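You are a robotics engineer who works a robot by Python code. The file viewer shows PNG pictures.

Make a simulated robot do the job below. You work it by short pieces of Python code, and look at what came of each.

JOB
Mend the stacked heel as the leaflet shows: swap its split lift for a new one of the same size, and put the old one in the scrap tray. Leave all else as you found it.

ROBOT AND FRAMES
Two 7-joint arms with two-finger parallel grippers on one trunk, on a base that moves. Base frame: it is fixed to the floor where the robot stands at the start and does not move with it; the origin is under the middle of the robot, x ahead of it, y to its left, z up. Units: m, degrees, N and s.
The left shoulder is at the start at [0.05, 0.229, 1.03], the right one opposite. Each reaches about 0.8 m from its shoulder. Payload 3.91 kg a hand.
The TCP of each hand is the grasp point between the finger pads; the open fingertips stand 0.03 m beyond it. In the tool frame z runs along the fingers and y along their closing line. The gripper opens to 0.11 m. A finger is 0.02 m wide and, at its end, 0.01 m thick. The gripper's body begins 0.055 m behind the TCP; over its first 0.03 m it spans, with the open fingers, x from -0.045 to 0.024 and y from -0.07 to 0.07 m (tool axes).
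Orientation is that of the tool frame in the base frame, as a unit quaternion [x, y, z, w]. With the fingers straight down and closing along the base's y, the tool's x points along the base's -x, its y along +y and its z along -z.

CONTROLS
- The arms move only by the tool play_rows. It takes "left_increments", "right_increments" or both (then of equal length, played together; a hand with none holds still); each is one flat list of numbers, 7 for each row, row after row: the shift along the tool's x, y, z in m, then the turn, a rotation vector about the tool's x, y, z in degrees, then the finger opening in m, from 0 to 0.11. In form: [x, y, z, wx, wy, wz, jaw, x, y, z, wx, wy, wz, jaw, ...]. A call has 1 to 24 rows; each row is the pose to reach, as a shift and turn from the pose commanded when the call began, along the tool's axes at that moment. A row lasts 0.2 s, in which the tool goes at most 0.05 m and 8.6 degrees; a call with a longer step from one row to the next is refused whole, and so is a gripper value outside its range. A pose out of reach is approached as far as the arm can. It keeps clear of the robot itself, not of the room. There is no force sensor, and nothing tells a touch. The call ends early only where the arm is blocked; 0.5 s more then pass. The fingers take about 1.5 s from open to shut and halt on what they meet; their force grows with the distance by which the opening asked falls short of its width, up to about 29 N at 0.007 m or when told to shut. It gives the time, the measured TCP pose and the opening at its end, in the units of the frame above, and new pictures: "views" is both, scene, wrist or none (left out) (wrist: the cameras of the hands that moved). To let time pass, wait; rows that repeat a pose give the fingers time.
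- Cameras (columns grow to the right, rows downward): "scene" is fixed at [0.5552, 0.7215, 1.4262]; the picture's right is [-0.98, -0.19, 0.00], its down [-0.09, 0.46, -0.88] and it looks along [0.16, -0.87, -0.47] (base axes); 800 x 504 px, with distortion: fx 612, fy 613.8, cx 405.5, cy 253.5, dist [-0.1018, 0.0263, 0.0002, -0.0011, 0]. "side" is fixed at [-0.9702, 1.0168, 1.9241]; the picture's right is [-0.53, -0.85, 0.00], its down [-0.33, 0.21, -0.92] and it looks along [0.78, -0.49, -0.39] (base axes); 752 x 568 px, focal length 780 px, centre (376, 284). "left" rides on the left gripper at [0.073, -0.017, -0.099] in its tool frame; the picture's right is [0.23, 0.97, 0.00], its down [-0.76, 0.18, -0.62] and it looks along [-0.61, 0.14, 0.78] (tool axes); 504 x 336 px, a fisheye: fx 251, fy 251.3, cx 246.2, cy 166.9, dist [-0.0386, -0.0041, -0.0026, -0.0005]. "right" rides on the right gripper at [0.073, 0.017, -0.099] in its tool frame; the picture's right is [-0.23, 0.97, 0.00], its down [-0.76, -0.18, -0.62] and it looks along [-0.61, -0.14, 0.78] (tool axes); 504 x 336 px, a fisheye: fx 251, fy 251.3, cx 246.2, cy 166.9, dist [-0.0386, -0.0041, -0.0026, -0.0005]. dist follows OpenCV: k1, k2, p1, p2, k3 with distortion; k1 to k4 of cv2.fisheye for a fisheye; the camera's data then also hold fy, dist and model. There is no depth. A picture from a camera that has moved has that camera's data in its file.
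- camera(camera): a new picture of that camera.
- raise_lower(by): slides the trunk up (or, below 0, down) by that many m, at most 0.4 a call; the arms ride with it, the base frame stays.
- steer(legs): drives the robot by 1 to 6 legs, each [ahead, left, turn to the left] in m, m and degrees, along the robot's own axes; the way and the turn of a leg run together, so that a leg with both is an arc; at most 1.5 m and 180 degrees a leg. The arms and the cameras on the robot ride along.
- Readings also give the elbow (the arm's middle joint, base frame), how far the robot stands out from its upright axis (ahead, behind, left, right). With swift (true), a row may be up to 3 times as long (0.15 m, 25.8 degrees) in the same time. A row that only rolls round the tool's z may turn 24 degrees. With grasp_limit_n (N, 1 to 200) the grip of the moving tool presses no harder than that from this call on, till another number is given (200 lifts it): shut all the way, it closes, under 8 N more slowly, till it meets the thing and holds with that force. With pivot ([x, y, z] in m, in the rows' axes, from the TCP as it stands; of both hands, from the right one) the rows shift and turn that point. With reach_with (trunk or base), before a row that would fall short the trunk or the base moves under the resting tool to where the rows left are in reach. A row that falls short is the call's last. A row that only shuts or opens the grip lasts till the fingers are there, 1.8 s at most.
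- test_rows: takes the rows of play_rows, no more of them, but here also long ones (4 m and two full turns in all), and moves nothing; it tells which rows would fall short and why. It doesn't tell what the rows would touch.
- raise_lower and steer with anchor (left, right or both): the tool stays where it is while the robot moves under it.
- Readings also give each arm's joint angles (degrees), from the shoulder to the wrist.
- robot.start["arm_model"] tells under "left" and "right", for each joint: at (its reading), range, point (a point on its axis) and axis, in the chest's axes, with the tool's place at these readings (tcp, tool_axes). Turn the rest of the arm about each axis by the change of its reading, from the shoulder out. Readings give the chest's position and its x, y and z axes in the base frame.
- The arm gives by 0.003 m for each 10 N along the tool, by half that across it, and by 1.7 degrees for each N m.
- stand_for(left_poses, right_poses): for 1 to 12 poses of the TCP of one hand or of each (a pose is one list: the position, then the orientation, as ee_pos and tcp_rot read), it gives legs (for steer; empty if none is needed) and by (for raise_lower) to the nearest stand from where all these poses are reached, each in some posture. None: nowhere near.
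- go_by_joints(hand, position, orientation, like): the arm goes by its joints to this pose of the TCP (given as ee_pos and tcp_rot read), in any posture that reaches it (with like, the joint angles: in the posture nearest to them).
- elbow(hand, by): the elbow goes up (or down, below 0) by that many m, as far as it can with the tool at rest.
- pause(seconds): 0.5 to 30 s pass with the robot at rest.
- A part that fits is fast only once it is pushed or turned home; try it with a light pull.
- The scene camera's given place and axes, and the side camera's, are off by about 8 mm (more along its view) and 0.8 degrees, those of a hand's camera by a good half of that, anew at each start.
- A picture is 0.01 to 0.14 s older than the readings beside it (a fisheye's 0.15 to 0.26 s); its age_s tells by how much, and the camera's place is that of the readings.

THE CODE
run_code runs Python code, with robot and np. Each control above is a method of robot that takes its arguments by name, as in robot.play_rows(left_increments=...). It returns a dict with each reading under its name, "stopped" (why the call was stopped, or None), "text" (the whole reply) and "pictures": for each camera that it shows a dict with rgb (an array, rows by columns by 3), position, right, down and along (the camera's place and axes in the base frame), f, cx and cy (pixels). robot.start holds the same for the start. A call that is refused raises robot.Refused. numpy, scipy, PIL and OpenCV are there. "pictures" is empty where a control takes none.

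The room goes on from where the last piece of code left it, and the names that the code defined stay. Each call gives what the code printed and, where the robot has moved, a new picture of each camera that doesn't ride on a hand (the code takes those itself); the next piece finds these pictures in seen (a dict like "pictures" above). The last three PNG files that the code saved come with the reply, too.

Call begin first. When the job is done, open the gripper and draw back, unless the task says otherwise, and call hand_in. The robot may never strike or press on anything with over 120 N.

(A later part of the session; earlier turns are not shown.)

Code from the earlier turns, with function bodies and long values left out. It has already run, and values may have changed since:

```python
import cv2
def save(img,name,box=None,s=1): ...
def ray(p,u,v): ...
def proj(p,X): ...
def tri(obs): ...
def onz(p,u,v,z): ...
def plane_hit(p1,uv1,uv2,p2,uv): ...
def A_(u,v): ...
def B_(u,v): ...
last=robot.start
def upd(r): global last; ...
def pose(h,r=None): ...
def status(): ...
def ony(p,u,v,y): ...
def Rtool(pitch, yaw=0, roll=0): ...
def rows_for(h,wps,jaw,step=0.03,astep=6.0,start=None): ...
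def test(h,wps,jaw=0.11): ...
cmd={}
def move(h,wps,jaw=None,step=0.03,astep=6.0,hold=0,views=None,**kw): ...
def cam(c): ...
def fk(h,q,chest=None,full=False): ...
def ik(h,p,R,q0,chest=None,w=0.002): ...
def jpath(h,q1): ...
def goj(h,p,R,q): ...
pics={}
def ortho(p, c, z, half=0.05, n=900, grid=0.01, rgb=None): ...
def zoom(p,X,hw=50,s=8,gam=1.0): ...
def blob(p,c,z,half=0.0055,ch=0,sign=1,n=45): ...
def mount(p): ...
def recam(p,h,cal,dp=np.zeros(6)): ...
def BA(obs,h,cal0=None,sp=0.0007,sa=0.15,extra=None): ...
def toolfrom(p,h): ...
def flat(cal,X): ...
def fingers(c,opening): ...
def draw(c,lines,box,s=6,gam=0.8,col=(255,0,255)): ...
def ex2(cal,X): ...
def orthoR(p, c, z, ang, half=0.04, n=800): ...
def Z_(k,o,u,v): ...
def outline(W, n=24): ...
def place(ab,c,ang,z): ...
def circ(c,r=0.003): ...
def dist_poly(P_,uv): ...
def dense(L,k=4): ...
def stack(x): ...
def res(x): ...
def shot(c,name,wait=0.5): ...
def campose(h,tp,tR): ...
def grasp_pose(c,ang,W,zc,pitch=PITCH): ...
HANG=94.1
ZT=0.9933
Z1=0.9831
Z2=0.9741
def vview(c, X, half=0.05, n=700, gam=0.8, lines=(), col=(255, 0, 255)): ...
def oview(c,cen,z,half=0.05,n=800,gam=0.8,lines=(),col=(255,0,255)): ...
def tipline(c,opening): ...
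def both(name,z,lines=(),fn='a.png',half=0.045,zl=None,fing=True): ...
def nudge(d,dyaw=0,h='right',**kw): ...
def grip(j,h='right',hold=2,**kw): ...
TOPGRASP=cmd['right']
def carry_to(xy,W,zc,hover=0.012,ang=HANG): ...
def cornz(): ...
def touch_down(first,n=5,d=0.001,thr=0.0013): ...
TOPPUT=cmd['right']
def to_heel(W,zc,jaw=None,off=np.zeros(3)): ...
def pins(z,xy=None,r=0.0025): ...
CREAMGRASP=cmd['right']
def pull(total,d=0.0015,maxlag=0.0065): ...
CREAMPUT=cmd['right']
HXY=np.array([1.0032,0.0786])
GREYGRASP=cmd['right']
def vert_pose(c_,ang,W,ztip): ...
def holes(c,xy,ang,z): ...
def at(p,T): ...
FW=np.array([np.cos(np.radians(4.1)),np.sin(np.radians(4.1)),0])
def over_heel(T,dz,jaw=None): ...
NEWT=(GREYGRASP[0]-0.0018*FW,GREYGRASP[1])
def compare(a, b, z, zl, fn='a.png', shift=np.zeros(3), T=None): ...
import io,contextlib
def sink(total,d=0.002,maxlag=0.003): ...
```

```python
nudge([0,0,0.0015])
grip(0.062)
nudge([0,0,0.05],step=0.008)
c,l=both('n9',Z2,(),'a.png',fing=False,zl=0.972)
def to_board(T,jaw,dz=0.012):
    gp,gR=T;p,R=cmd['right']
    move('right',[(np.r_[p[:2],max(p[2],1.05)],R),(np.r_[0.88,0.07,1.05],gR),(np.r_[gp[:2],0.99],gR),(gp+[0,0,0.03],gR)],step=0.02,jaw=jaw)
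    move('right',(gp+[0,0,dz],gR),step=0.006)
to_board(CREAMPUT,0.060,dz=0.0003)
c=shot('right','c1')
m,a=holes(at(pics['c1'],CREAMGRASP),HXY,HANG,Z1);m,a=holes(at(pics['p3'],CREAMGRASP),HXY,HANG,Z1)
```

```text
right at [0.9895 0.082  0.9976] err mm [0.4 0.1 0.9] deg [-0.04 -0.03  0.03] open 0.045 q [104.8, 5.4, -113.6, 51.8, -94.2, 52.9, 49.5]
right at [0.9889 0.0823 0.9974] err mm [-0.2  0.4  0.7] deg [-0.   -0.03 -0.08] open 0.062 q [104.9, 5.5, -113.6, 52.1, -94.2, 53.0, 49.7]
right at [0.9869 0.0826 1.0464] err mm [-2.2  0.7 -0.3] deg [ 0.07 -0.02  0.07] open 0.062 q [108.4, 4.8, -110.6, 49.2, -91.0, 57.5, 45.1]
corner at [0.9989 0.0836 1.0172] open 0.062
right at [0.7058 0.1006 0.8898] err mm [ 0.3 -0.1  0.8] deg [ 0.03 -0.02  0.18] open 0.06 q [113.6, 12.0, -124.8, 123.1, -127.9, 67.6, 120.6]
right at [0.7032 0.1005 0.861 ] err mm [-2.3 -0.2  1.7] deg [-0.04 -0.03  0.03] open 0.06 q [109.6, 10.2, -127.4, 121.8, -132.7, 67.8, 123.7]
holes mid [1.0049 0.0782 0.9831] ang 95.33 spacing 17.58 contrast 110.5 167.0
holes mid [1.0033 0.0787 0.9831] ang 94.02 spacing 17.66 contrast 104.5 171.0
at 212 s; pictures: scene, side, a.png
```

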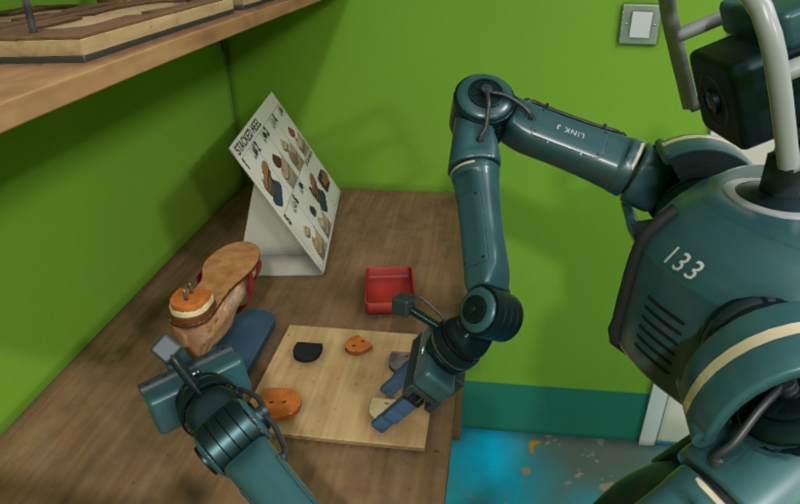

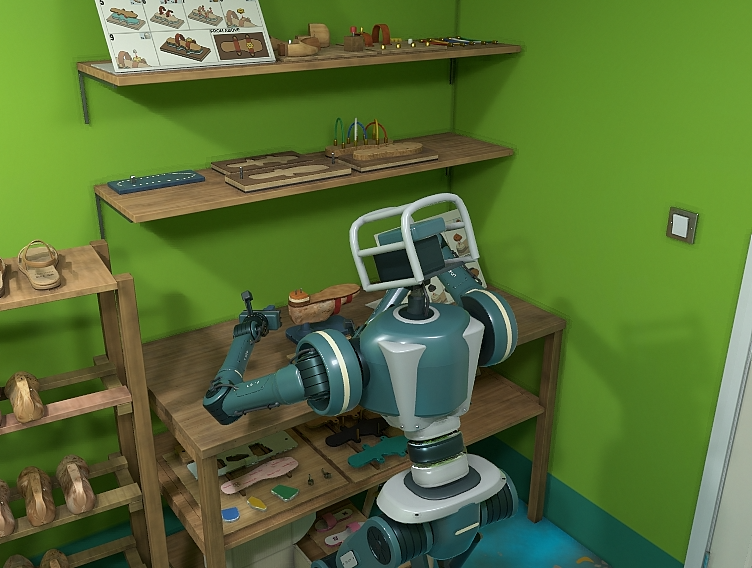

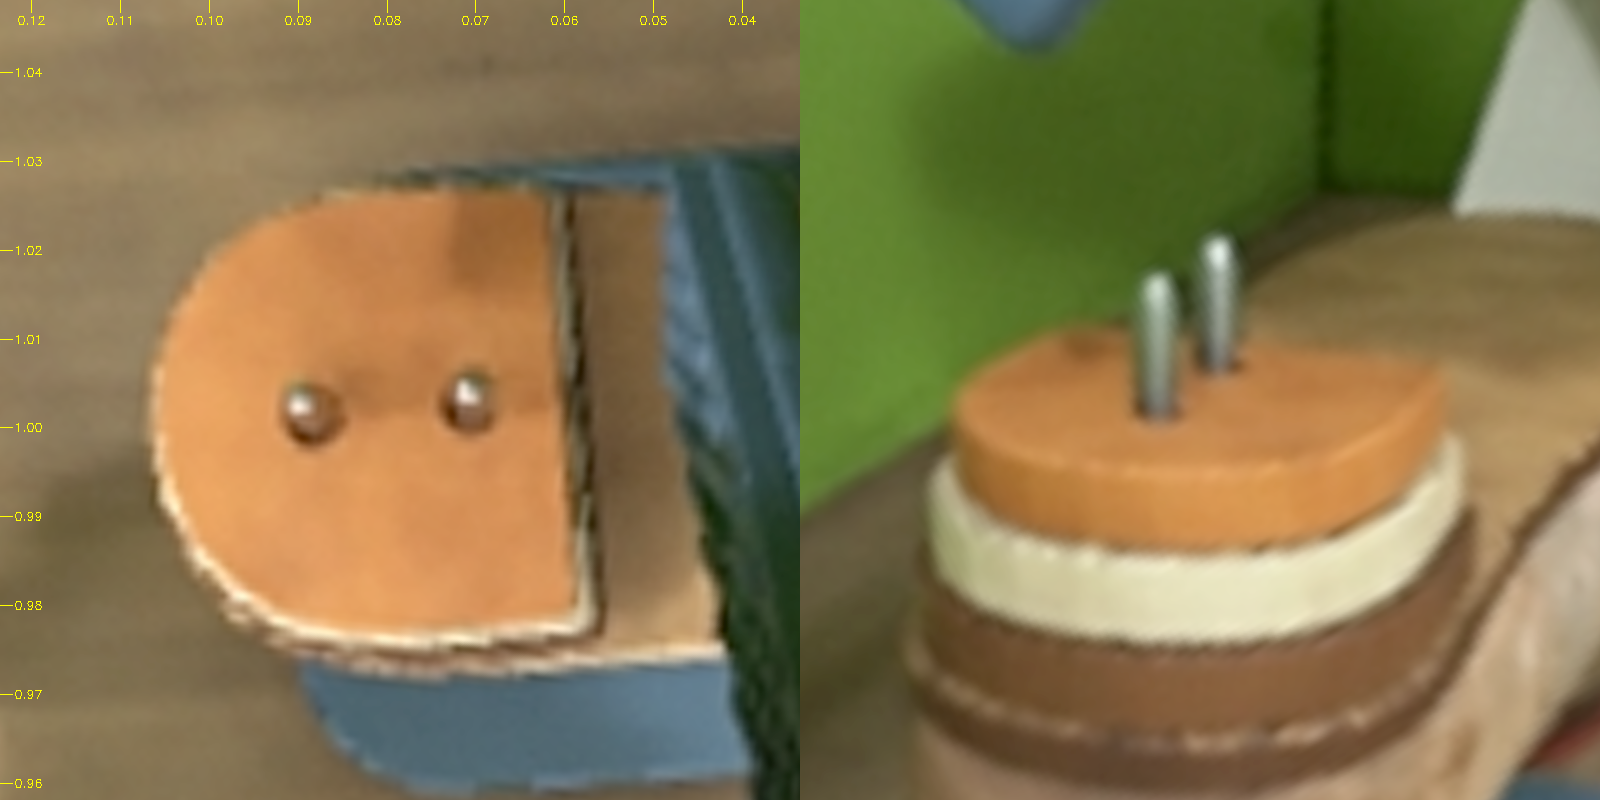

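```python
nudge([0.0013,-0.0003,-0.0003])
c=shot('right','c2');m,a=holes(at(pics['c2'],CREAMGRASP),HXY,HANG,Z1)
grip(0.0,hold=1)
c=shot('right','c3');m,a=holes(at(pics['c3'],CREAMGRASP),HXY,HANG,Z1)
dx=(np.r_[m,0]-[1.0033,0.0787,0])@FW;print('dx',dx)
if 0.039<last['right_opening']<0.044 and abs(dx)<0.003:
    nudge([0,0,0.03],step=0.008)
    CT=(CREAMGRASP[0]-dx*FW,CREAMGRASP[1])
    over_heel(CT,0.022)
    shot('right','c4');shot('left','c4L',0)
    compare('c4','k4',1.005,0.987)
```

```text
right at [0.7058 0.0996 0.8619] err mm [-1.  -0.8  2.9] deg [ 0.07 -0.02  0.07] open 0.06 q [109.6, 10.4, -127.4, 121.6, -132.7, 67.6, 123.4]
holes mid [1.0034 0.0784 0.9831] ang 94.35 spacing 17.44 contrast 99.0 167.0
right at [0.7055 0.0998 0.8618] err mm [-1.3 -0.6  2.8] deg [ 0.07 -0.02  0.07] open 0.0412 q [109.5, 10.4, -127.4, 121.6, -132.7, 67.6, 123.4]
holes mid [1.0028 0.0786 0.9831] ang 90.72 spacing 16.72 contrast 66.0 129.5
dx -0.0005443473322742083
right at [0.7071 0.1004 0.89  ] err mm [ 0.3 -0.   1. ] deg [ 0.07 -0.02  0.07] open 0.0412 q [113.2, 12.2, -124.5, 123.1, -128.1, 67.9, 120.2]
right at [0.9916 0.082  1.0588] err mm [-0.5  0.8 -1.2] deg [ 0.07 -0.02  0.07] open 0.0412 q [109.5, 3.5, -111.0, 46.1, -88.2, 58.3, 42.3]
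right at [0.9913 0.0823 1.0278] err mm [-0.8  1.1  0.3] deg [ 0.07 -0.02  0.07] open 0.0412 q [107.3, 4.4, -112.6, 48.8, -90.6, 55.4, 45.6]
at 223 s; pictures: scene, side, a.png
```

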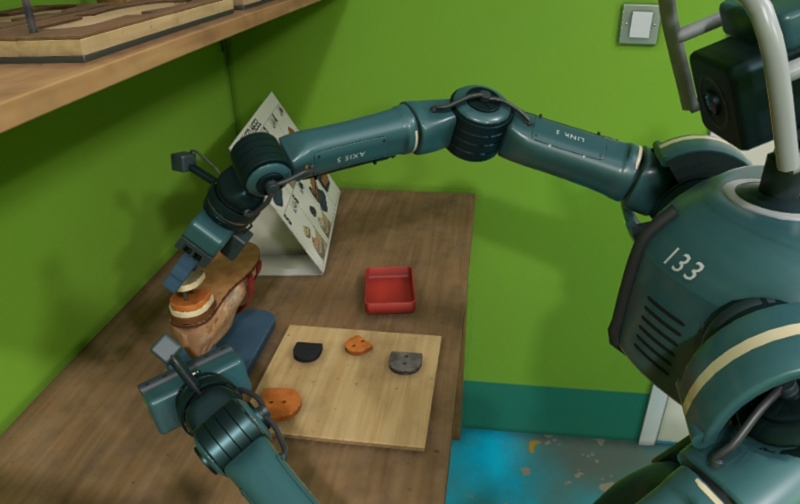

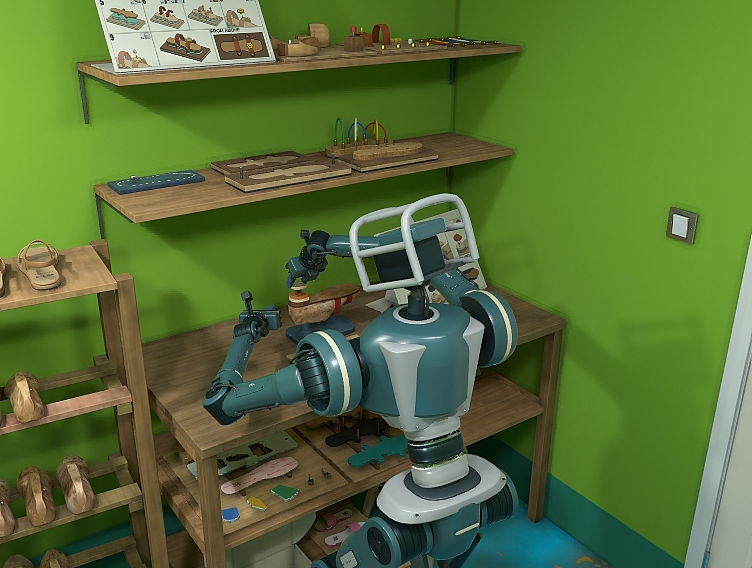

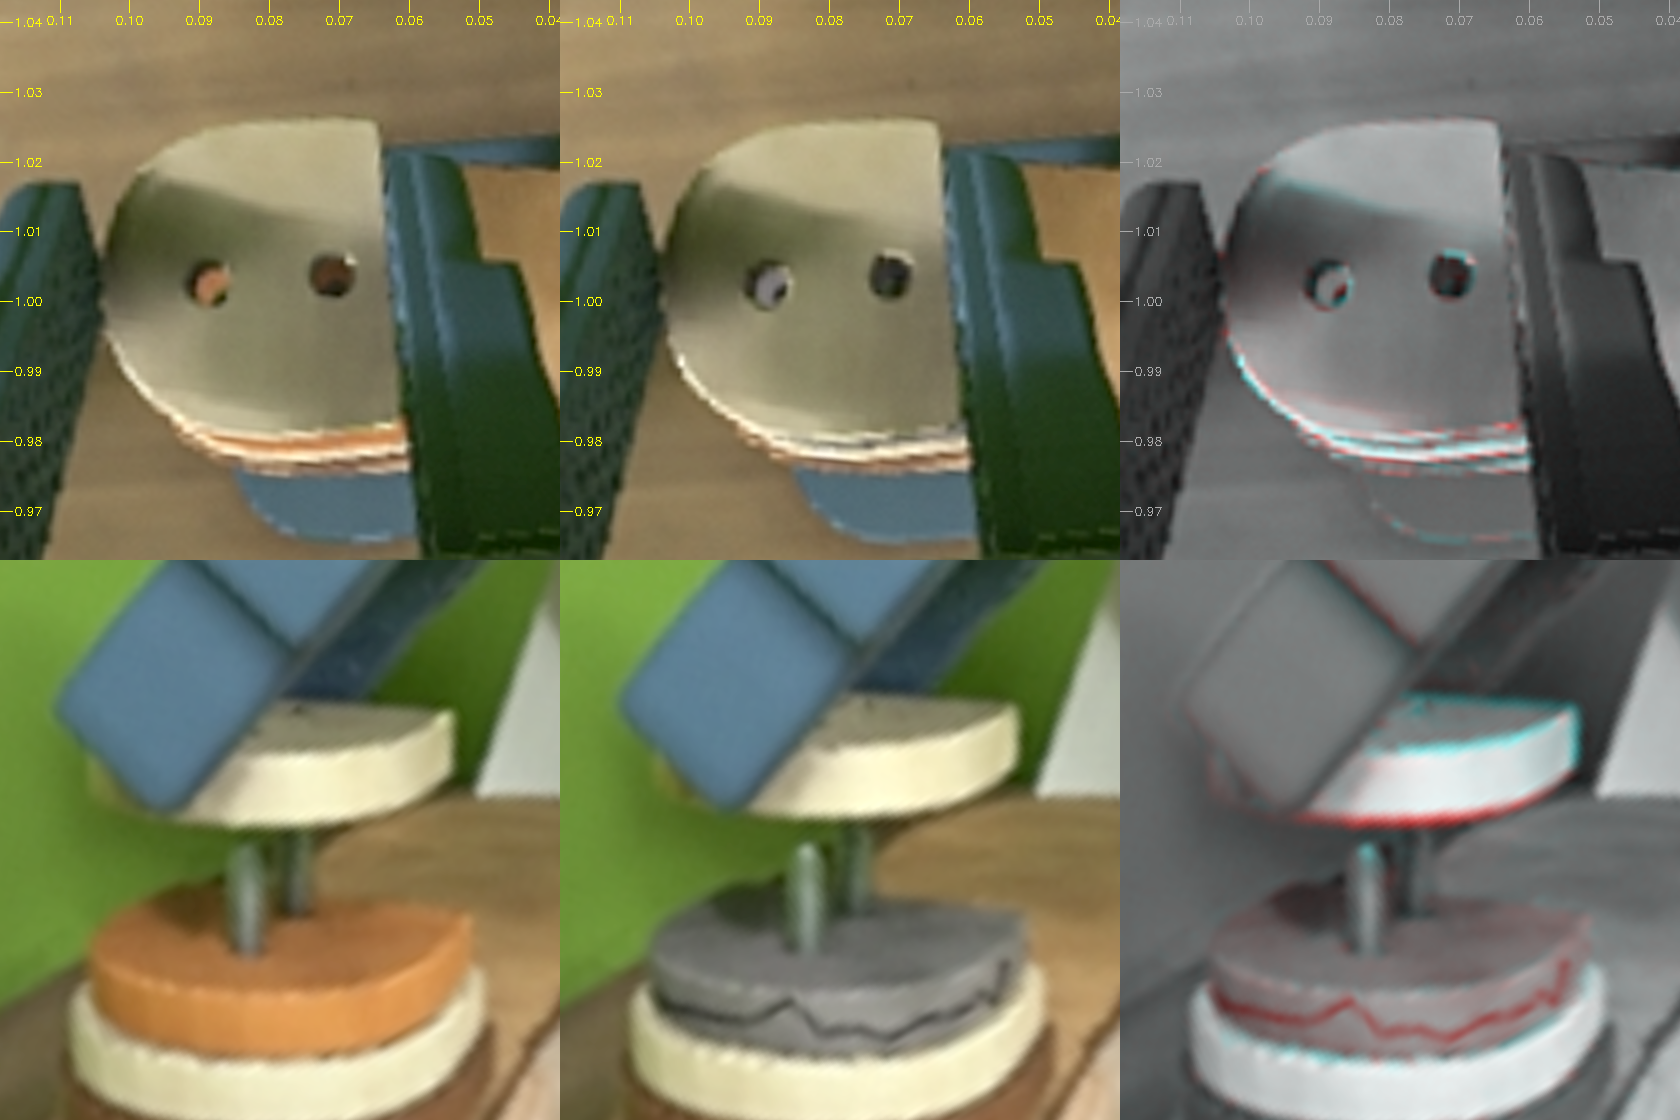

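```python
nudge([-0.0004,0,0])
ok=sink(0.019)
if ok: ok=sink(0.004,d=0.001,maxlag=0.0025)
shot('right','c5');shot('left','c5L',0)
compare('c5','k3',Z1,0.978)
```

```text
right at [0.9912 0.0816 1.0285] err mm [-0.5  0.4  1. ] deg [ 0.07 -0.02  0.07] open 0.0412 q [107.4, 4.7, -112.7, 49.3, -90.7, 55.3, 45.9]
2.0 z 1.0267 err [0.3 0.8 1.2] 0.0412 None
4.0 z 1.0235 err [-2.1  0.  -0. ] 0.0412 None
6.0 z 1.0221 err [ 0.  -0.8  0.6] 0.0412 None
8.0 z 1.0201 err [-1.2 -2.   0.6] 0.0412 None
10.0 z 1.0179 err [ 0.1 -1.8  0.4] 0.0412 None
12.0 z 1.0152 err [ 0.1  0.1 -0.3] 0.0412 None
14.0 z 1.0148 err [-0.9 -1.8  1.3] 0.0412 None
16.0 z 1.0123 err [-0.3 -0.8  0.8] 0.0412 None
18.0 z 1.0107 err [-0.2  0.2  1.2] 0.0412 None
19.0 z 1.0106 err [-0.2  0.2  2.1] 0.0412 None
1.0 z 1.0079 err [-0.1  0.3  0.4] 0.0412 None
2.0 z 1.0062 err [-0.2  0.2 -0.3] 0.0412 None
3.0 z 1.0059 err [-0.2  0.1  0.4] 0.0412 None
4.0 z 1.0059 err [-0.3  0.1  1.4] 0.0412 None
at 234 s; pictures: scene, side, a.png
```

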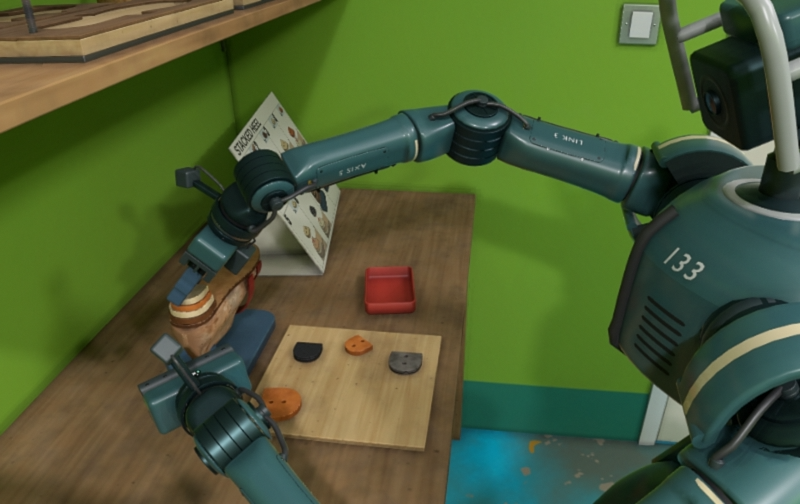

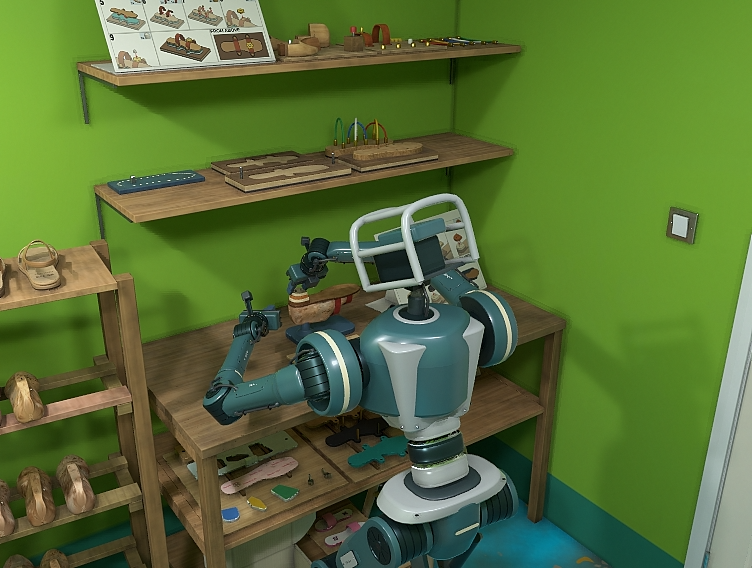

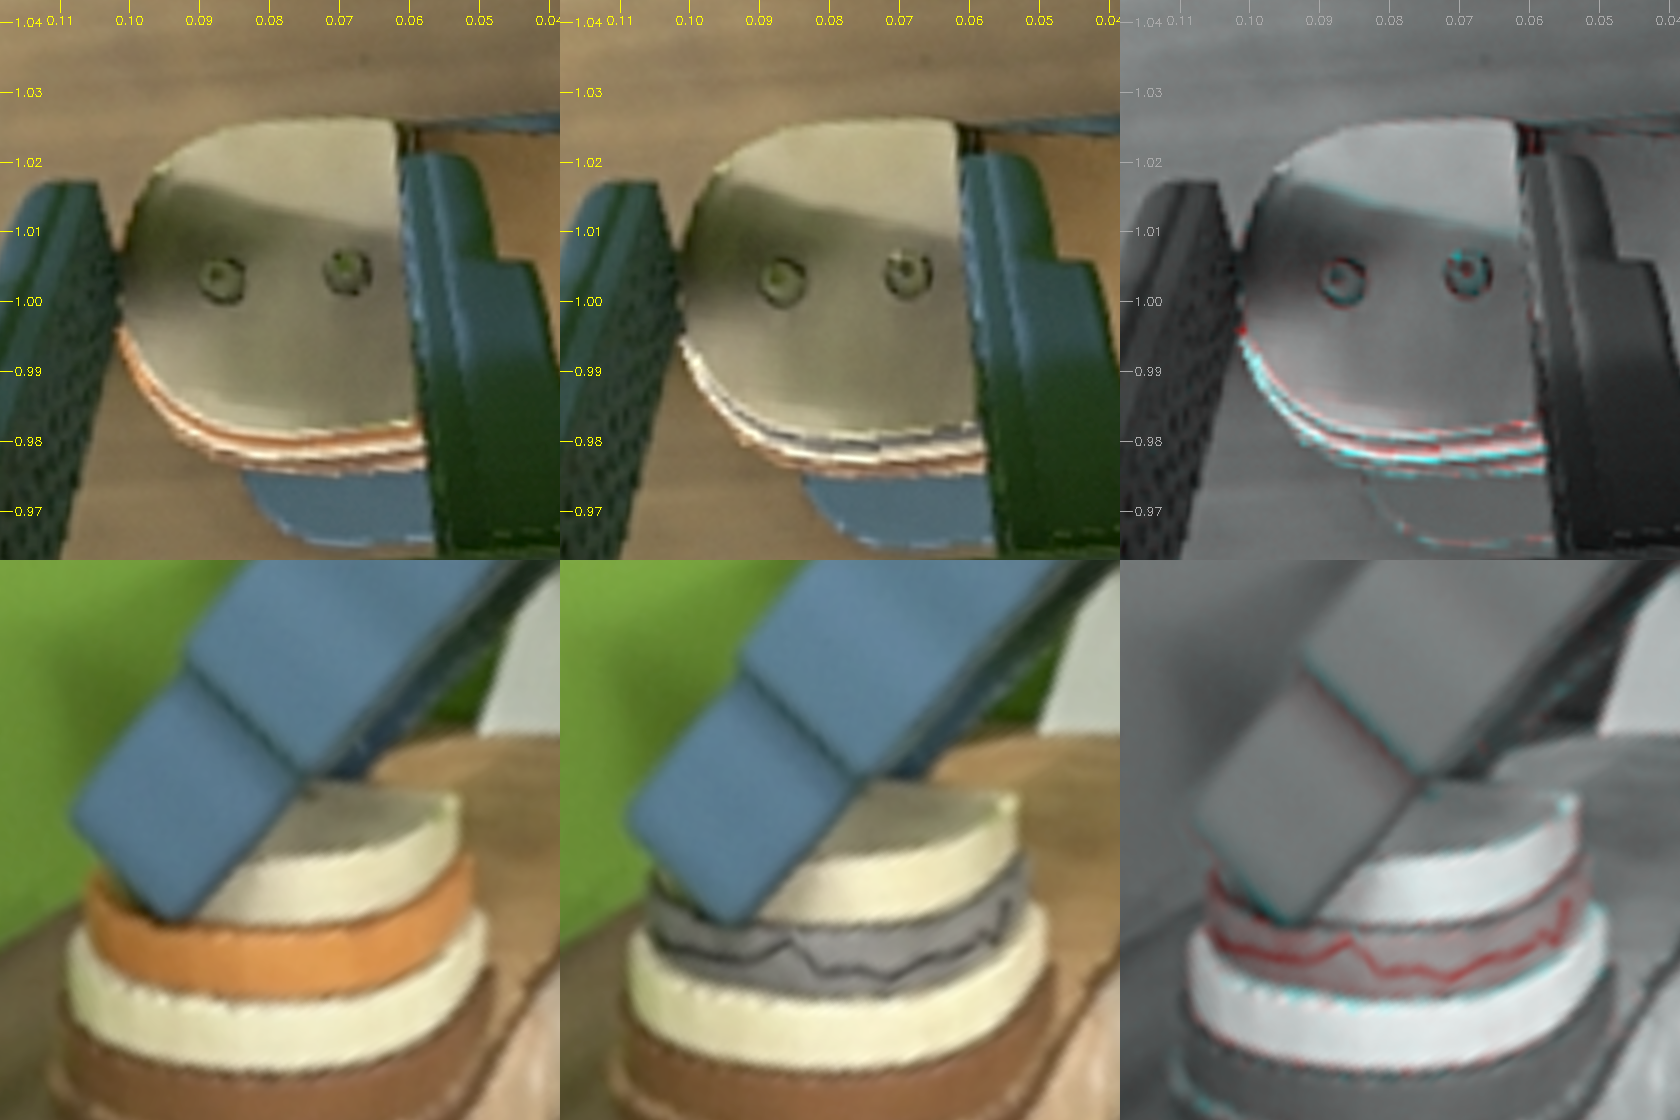

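```python
nudge([0,0,0.001])
grip(0.058)
nudge([0,0,0.045],step=0.008)
gp,gR=TOPPUT
move('right',[(np.r_[0.88,0.06,1.05],gR),(np.r_[gp[:2],1.0],gR),(gp+[0,0,0.03],gR)],step=0.02)
move('right',(gp+[0,0,0.0003],gR),step=0.006)
c=shot('right','t1')
def top_edges(p):
    im=ortho(at(p,TOPGRASP),HXY,ZT,0.04,400,0).astype(float)
    s=im[...,0]-im[...,2]   # wood is red minus blue; the piece is grey
    lum=im.mean(2)
    prof=lum[:,200:250].mean(1);g=np.gradient(cv2.GaussianBlur(prof[:,None],(1,9),2)[:,0])
    def pk(a,b,sg):
        i=a+np.argmax(sg*g[a:b]);y0,y1,y2=sg*g[i-1:i+2];return i+0.5*(y0-y2)/(y0-2*y1+y2)
    X=lambda r_:HXY[0]+0.04-r_*0.08/399
    return X(pk(60,130,-1)),X(pk(270,340,1))
for k in ('g4','g7','g8','p1','p2','t1'):
    e=top_edges(pics[k]);print(k,np.round(e,4),round(np.mean(e),4))
```

```text
right at [0.9912 0.0813 1.0059] err mm [-0.5  0.1  0.4] deg [-0.    0.08 -0.07] open 0.0412 q [105.9, 5.1, -113.8, 50.8, -92.4, 53.4, 48.1]
right at [0.9917 0.0812 1.0059] err mm [0.  0.  0.4] deg [-0.    0.08 -0.07] open 0.0582 q [105.8, 5.0, -113.7, 50.6, -92.3, 53.5, 47.9]
right at [0.9916 0.0808 1.0522] err mm [-0.1 -0.4  1.7] deg [ 0.04  0.08 -0.18] open 0.0582 q [108.8, 4.1, -110.9, 47.2, -89.4, 57.8, 43.4]
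right at [ 0.8601 -0.0052  0.8903] err mm [0.6 0.4 1.7] deg [-0.    0.08 -0.07] open 0.0582 q [106.6, 30.9, -123.9, 100.3, -125.0, 50.0, 85.1]
right at [ 0.8595 -0.0066  0.8605] err mm [ 0.  -1.   1.6] deg [-0.    0.08 -0.07] open 0.0582 q [102.4, 30.3, -124.1, 99.1, -129.9, 49.3, 87.8]
g4 [1.0248 0.9819] 1.0033
g7 [1.0248 0.9821] 1.0034
g8 [1.0247 0.9819] 1.0033
p1 [1.0248 0.9818] 1.0033
p2 [1.024  0.9807] 1.0024
t1 [1.0248 0.9818] 1.0033
at 243 s; pictures: scene, side
```

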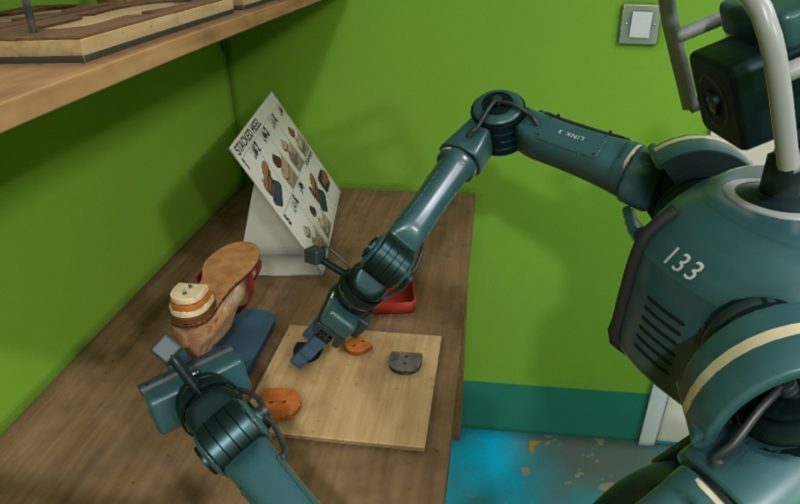

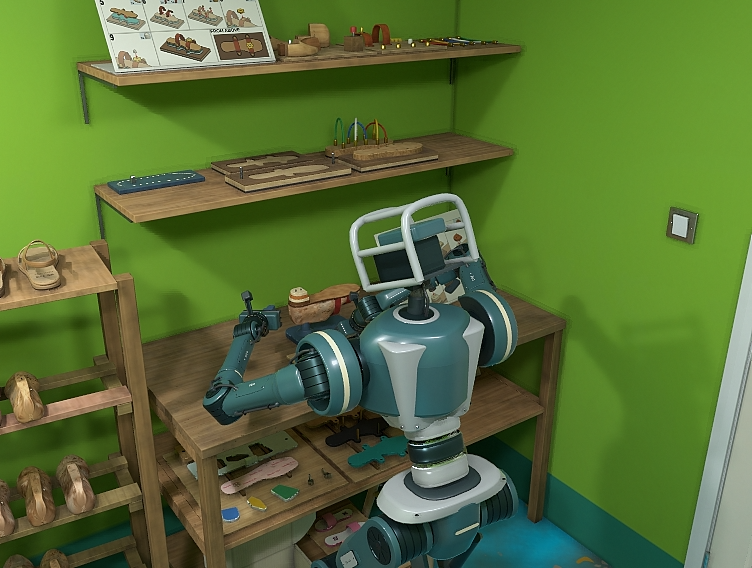

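```python
grip(0.0,hold=1)
nudge([0,0,0.03],step=0.008)
c=shot('right','t2');e=top_edges(pics['t2']);dx=np.mean(e)-1.0033;print(e,dx)
if 0.038<last['right_opening']<0.042 and abs(dx)<0.002:
    TT=(TOPGRASP[0]-dx*FW,TOPGRASP[1])
    over_heel(TT,0.0124)
    shot('right','t3');shot('left','t3L',0)
    compare('t3','g7',1.005,0.987)
```

```text
right at [ 0.8599 -0.0063  0.8604] err mm [ 0.4 -0.7  1.5] deg [-0.    0.08 -0.07] open 0.0393 q [102.4, 30.3, -124.0, 99.0, -129.8, 49.3, 87.8]
right at [ 0.8594 -0.0054  0.8905] err mm [-0.1  0.2  1.6] deg [-0.    0.08 -0.07] open 0.0393 q [106.4, 30.8, -123.7, 100.5, -125.2, 50.2, 85.3]
(np.float64(1.0247471053568569), np.float64(0.9819291714931554)) 3.813842500610676e-05
right at [0.9928 0.0808 1.0618] err mm [ 1.5 -0.2  1.8] deg [ 0.1   0.09 -0.03] open 0.0393 q [108.3, 3.9, -107.9, 45.6, -90.9, 59.6, 41.9]
right at [0.9907 0.0809 1.0268] err mm [-0.6 -0.1 -0.3] deg [-0.    0.08 -0.07] open 0.0393 q [106.2, 5.4, -109.8, 49.8, -93.7, 56.6, 46.1]
at 251 s; pictures: scene, side, a.png
```

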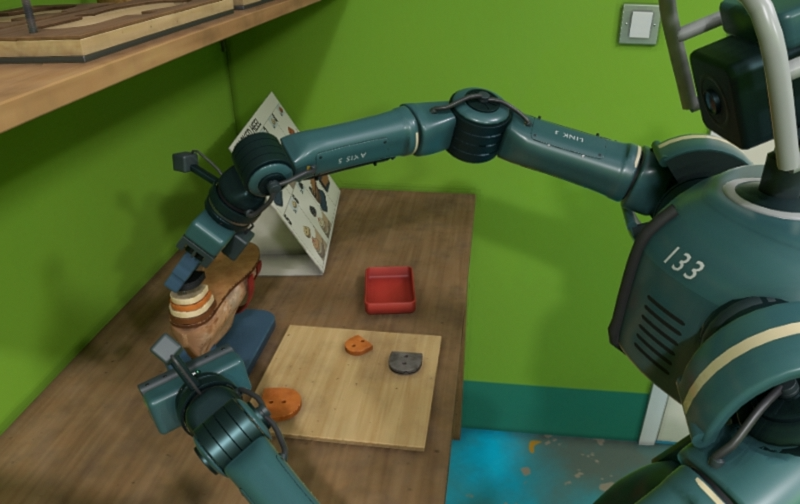

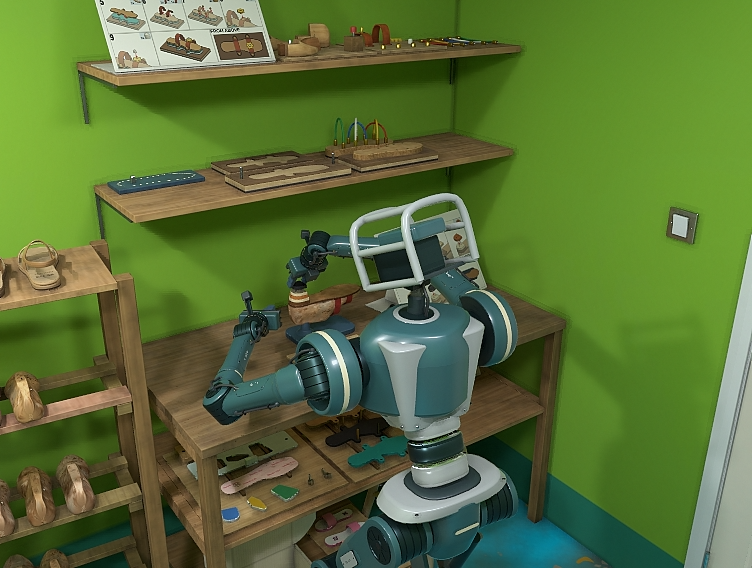

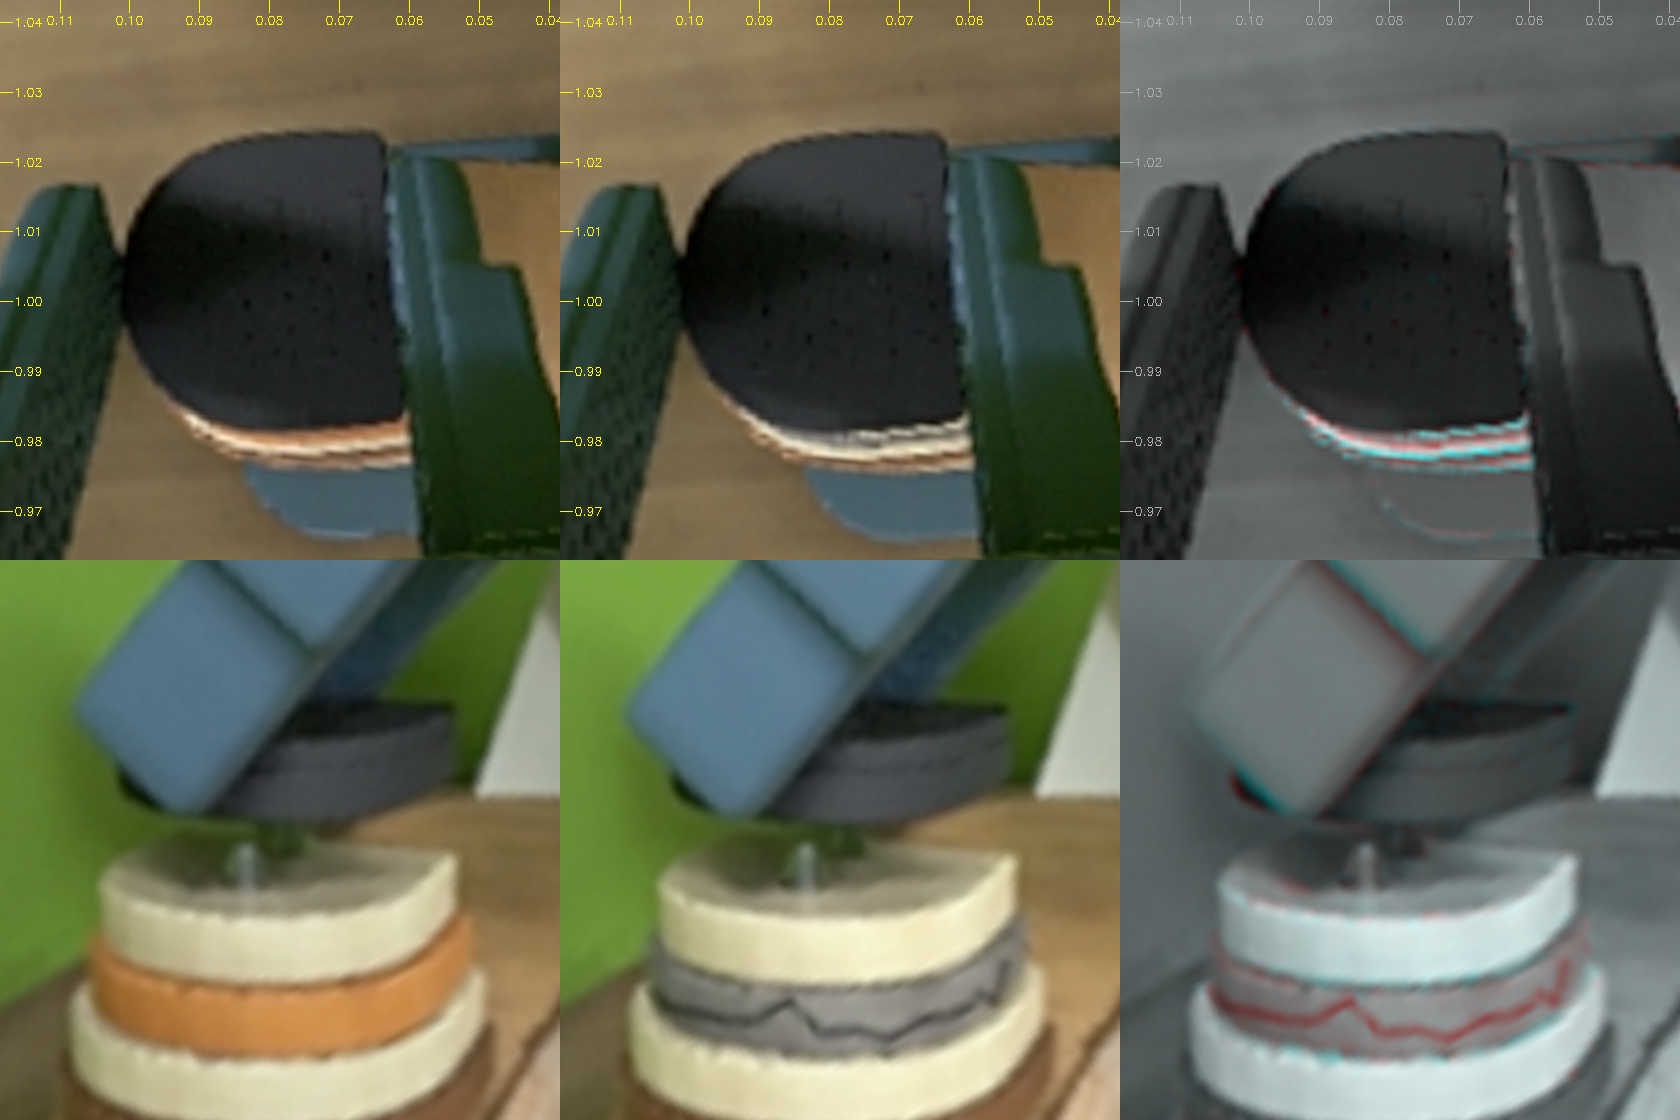

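```python
nudge([0.0005,0.0002,0])
ok=sink(0.008)
ok=sink(0.005,d=0.001,maxlag=0.0035)
shot('right','t4');shot('left','t4L',0)
compare('t4','g4',ZT,0.983)
```

```text
right at [0.9918 0.0804 1.0293] err mm [-0.  -0.8  2.2] deg [-0.    0.08 -0.07] open 0.0393 q [106.1, 5.1, -109.7, 49.3, -93.5, 56.6, 45.8]
2.0 z 1.0258 err [-1.8 -0.2  0.7] 0.0393 None
4.0 z 1.0235 err [-0.6 -1.5  0.4] 0.0393 None
6.0 z 1.0205 err [-0.1 -0.3 -0.6] 0.0393 None
8.0 z 1.0205 err [-1.5  0.4  1.4] 0.0393 None
1.0 z 1.0201 err [-0.6  0.3  2. ] 0.0393 None
2.0 z 1.0169 err [-0.4  0.5 -0.2] 0.0393 None
3.0 z 1.0177 err [-1.1  0.6  1.6] 0.0393 None
4.0 z 1.0155 err [-1.2 -0.2  0.4] 0.0393 None
5.0 z 1.0154 err [-1.3 -0.3  1.3] 0.0393 None
at 258 s; pictures: scene, side, a.png
```

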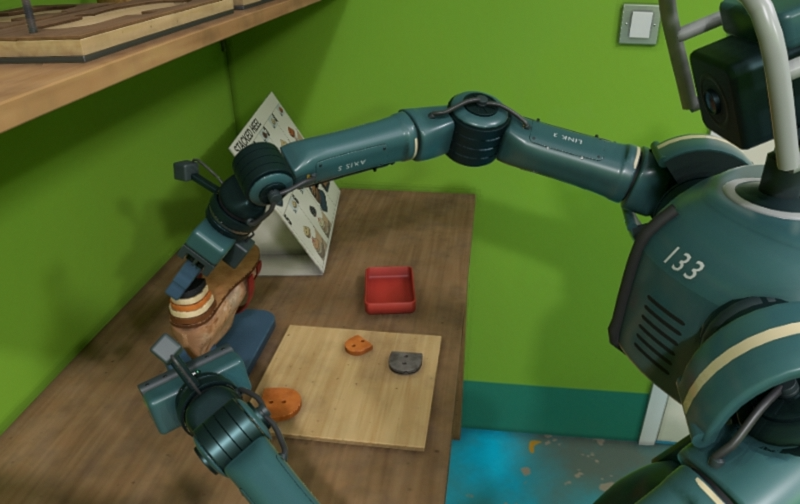

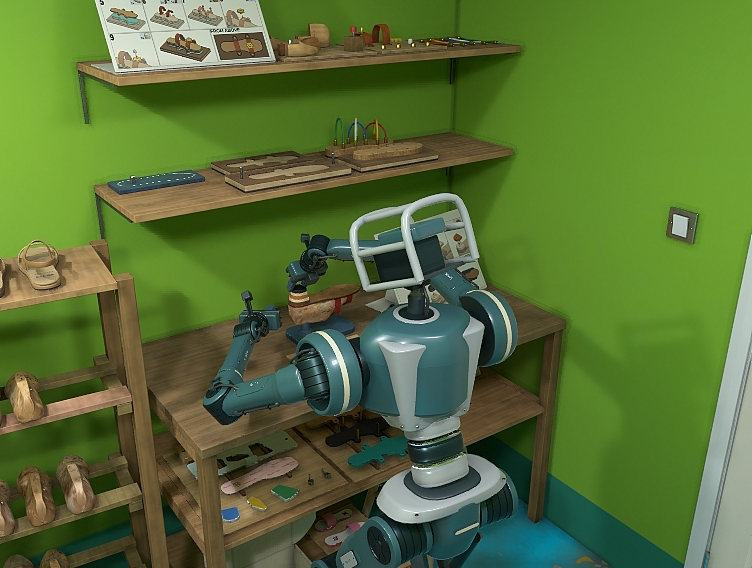

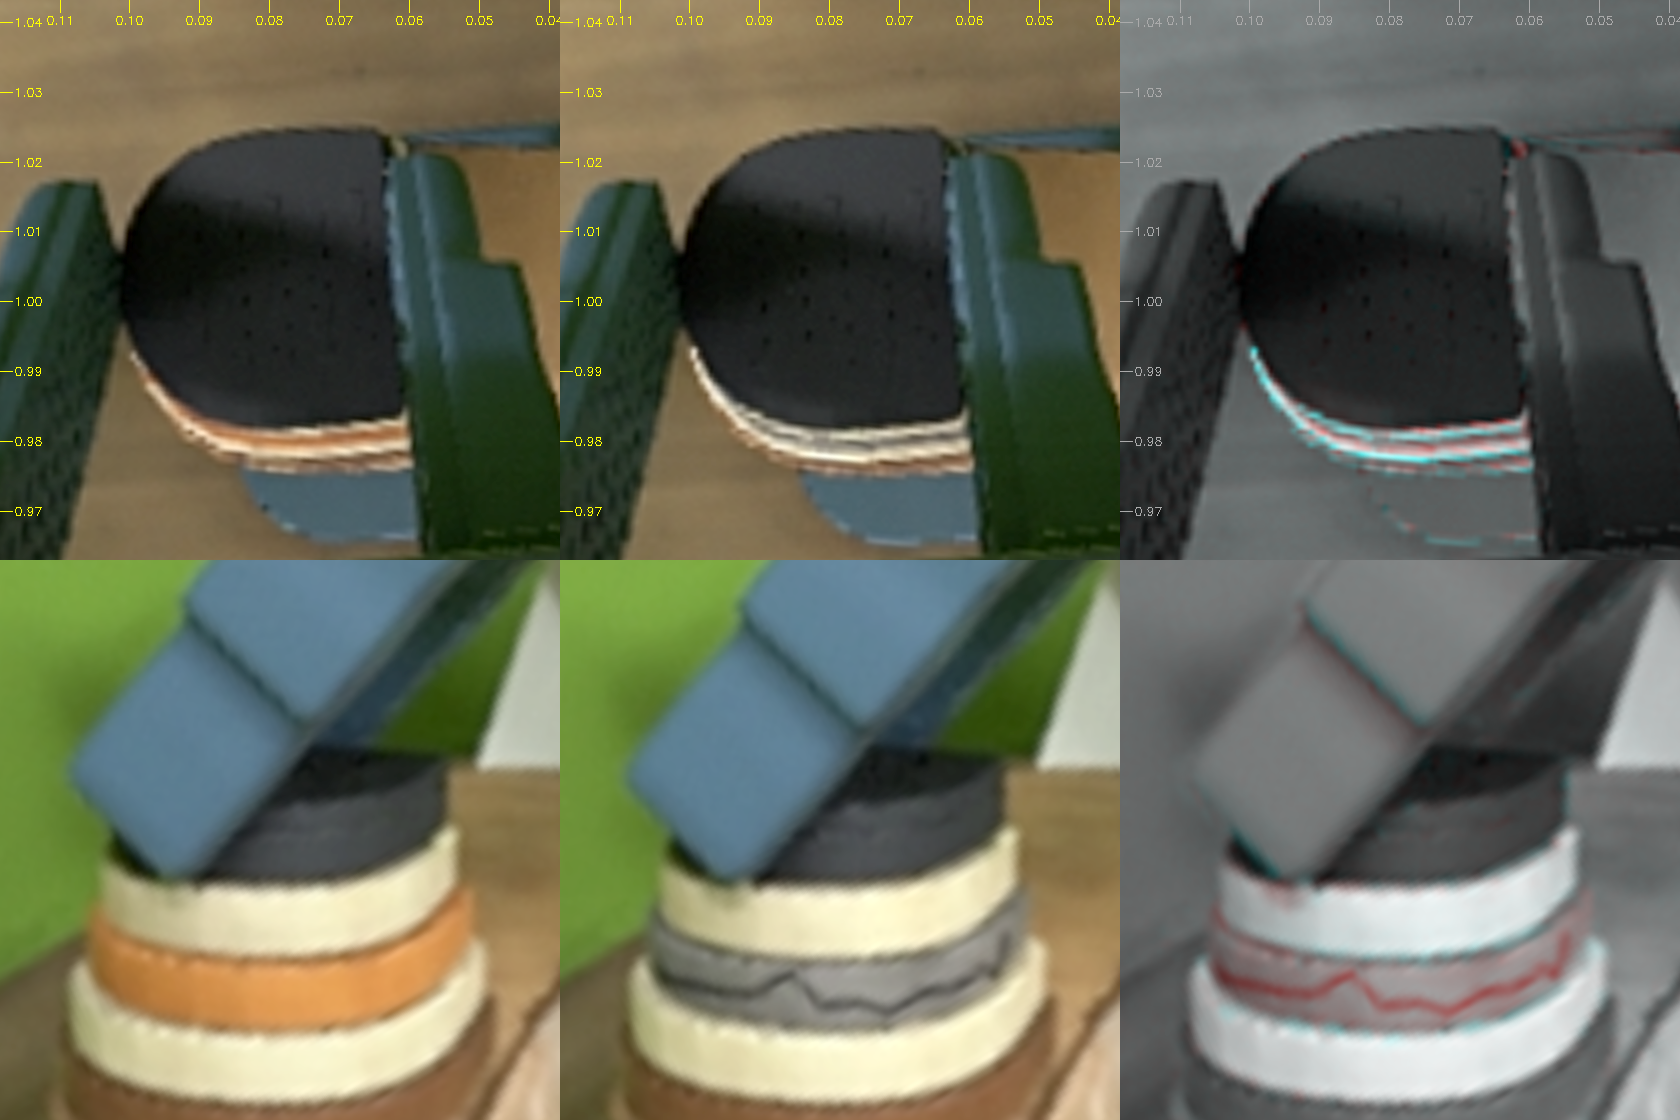

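```python
ok=sink(0.006,d=0.001,maxlag=0.009)
upd(robot.pause(seconds=0.7))
shot('right','t5');shot('left','t5L',0)
zs=last['right_ee_pos'][2]
nudge([0,0,0.0066],step=0.002)
print('neutral',last['right_ee_pos'])
for i in range(3):
    nudge([0,0,0.0008],step=0.0008)
shot('right','t6');shot('left','t6L',0)
print('rise mm',(last['right_ee_pos'][2]-zs)*1000,'commanded above seat',(cmd['right'][0][2]-TOPGRASP[0][2])*1000)
compare('t6','g5',ZT,0.983)
```

```text
1.0 z 1.0161 err [-0.1  0.2  3. ] 0.0393 None
2.0 z 1.0154 err [-0.3  1.   3.3] 0.0393 None
3.0 z 1.0154 err [-0.3  1.   4.3] 0.0393 None
4.0 z 1.0154 err [-0.3  1.   5.3] 0.0393 None
5.0 z 1.0154 err [-0.3  1.   6.3] 0.0393 None
6.0 z 1.0153 err [-0.3  1.   7.2] 0.0393 None
right at [0.9916 0.0822 1.0154] err mm [-0.2  1.   0.7] deg [-0.   -0.03 -0.08] open 0.0393 q [105.1, 5.3, -110.2, 49.8, -94.6, 55.5, 47.0]
neutral [0.9916, 0.0822, 1.0154]
right at [0.9916 0.0822 1.0154] err mm [-0.2  1.  -0.1] deg [-0.   -0.03 -0.08] open 0.0393 q [105.1, 5.2, -110.2, 49.7, -94.5, 55.6, 46.8]
right at [0.9917 0.0822 1.0154] err mm [-0.1  1.  -0.9] deg [ 0.1   0.09 -0.03] open 0.0393 q [105.2, 5.3, -110.2, 49.9, -94.5, 55.7, 46.9]
right at [0.9917 0.0822 1.0154] err mm [-0.1  1.  -1.7] deg [ 0.1   0.09 -0.03] open 0.0393 q [105.1, 5.3, -110.1, 49.8, -94.4, 55.7, 46.8]
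rise mm 0.09999999999998899 commanded above seat 2.400000000000846
at 264 s; pictures: scene, side, a.png
```

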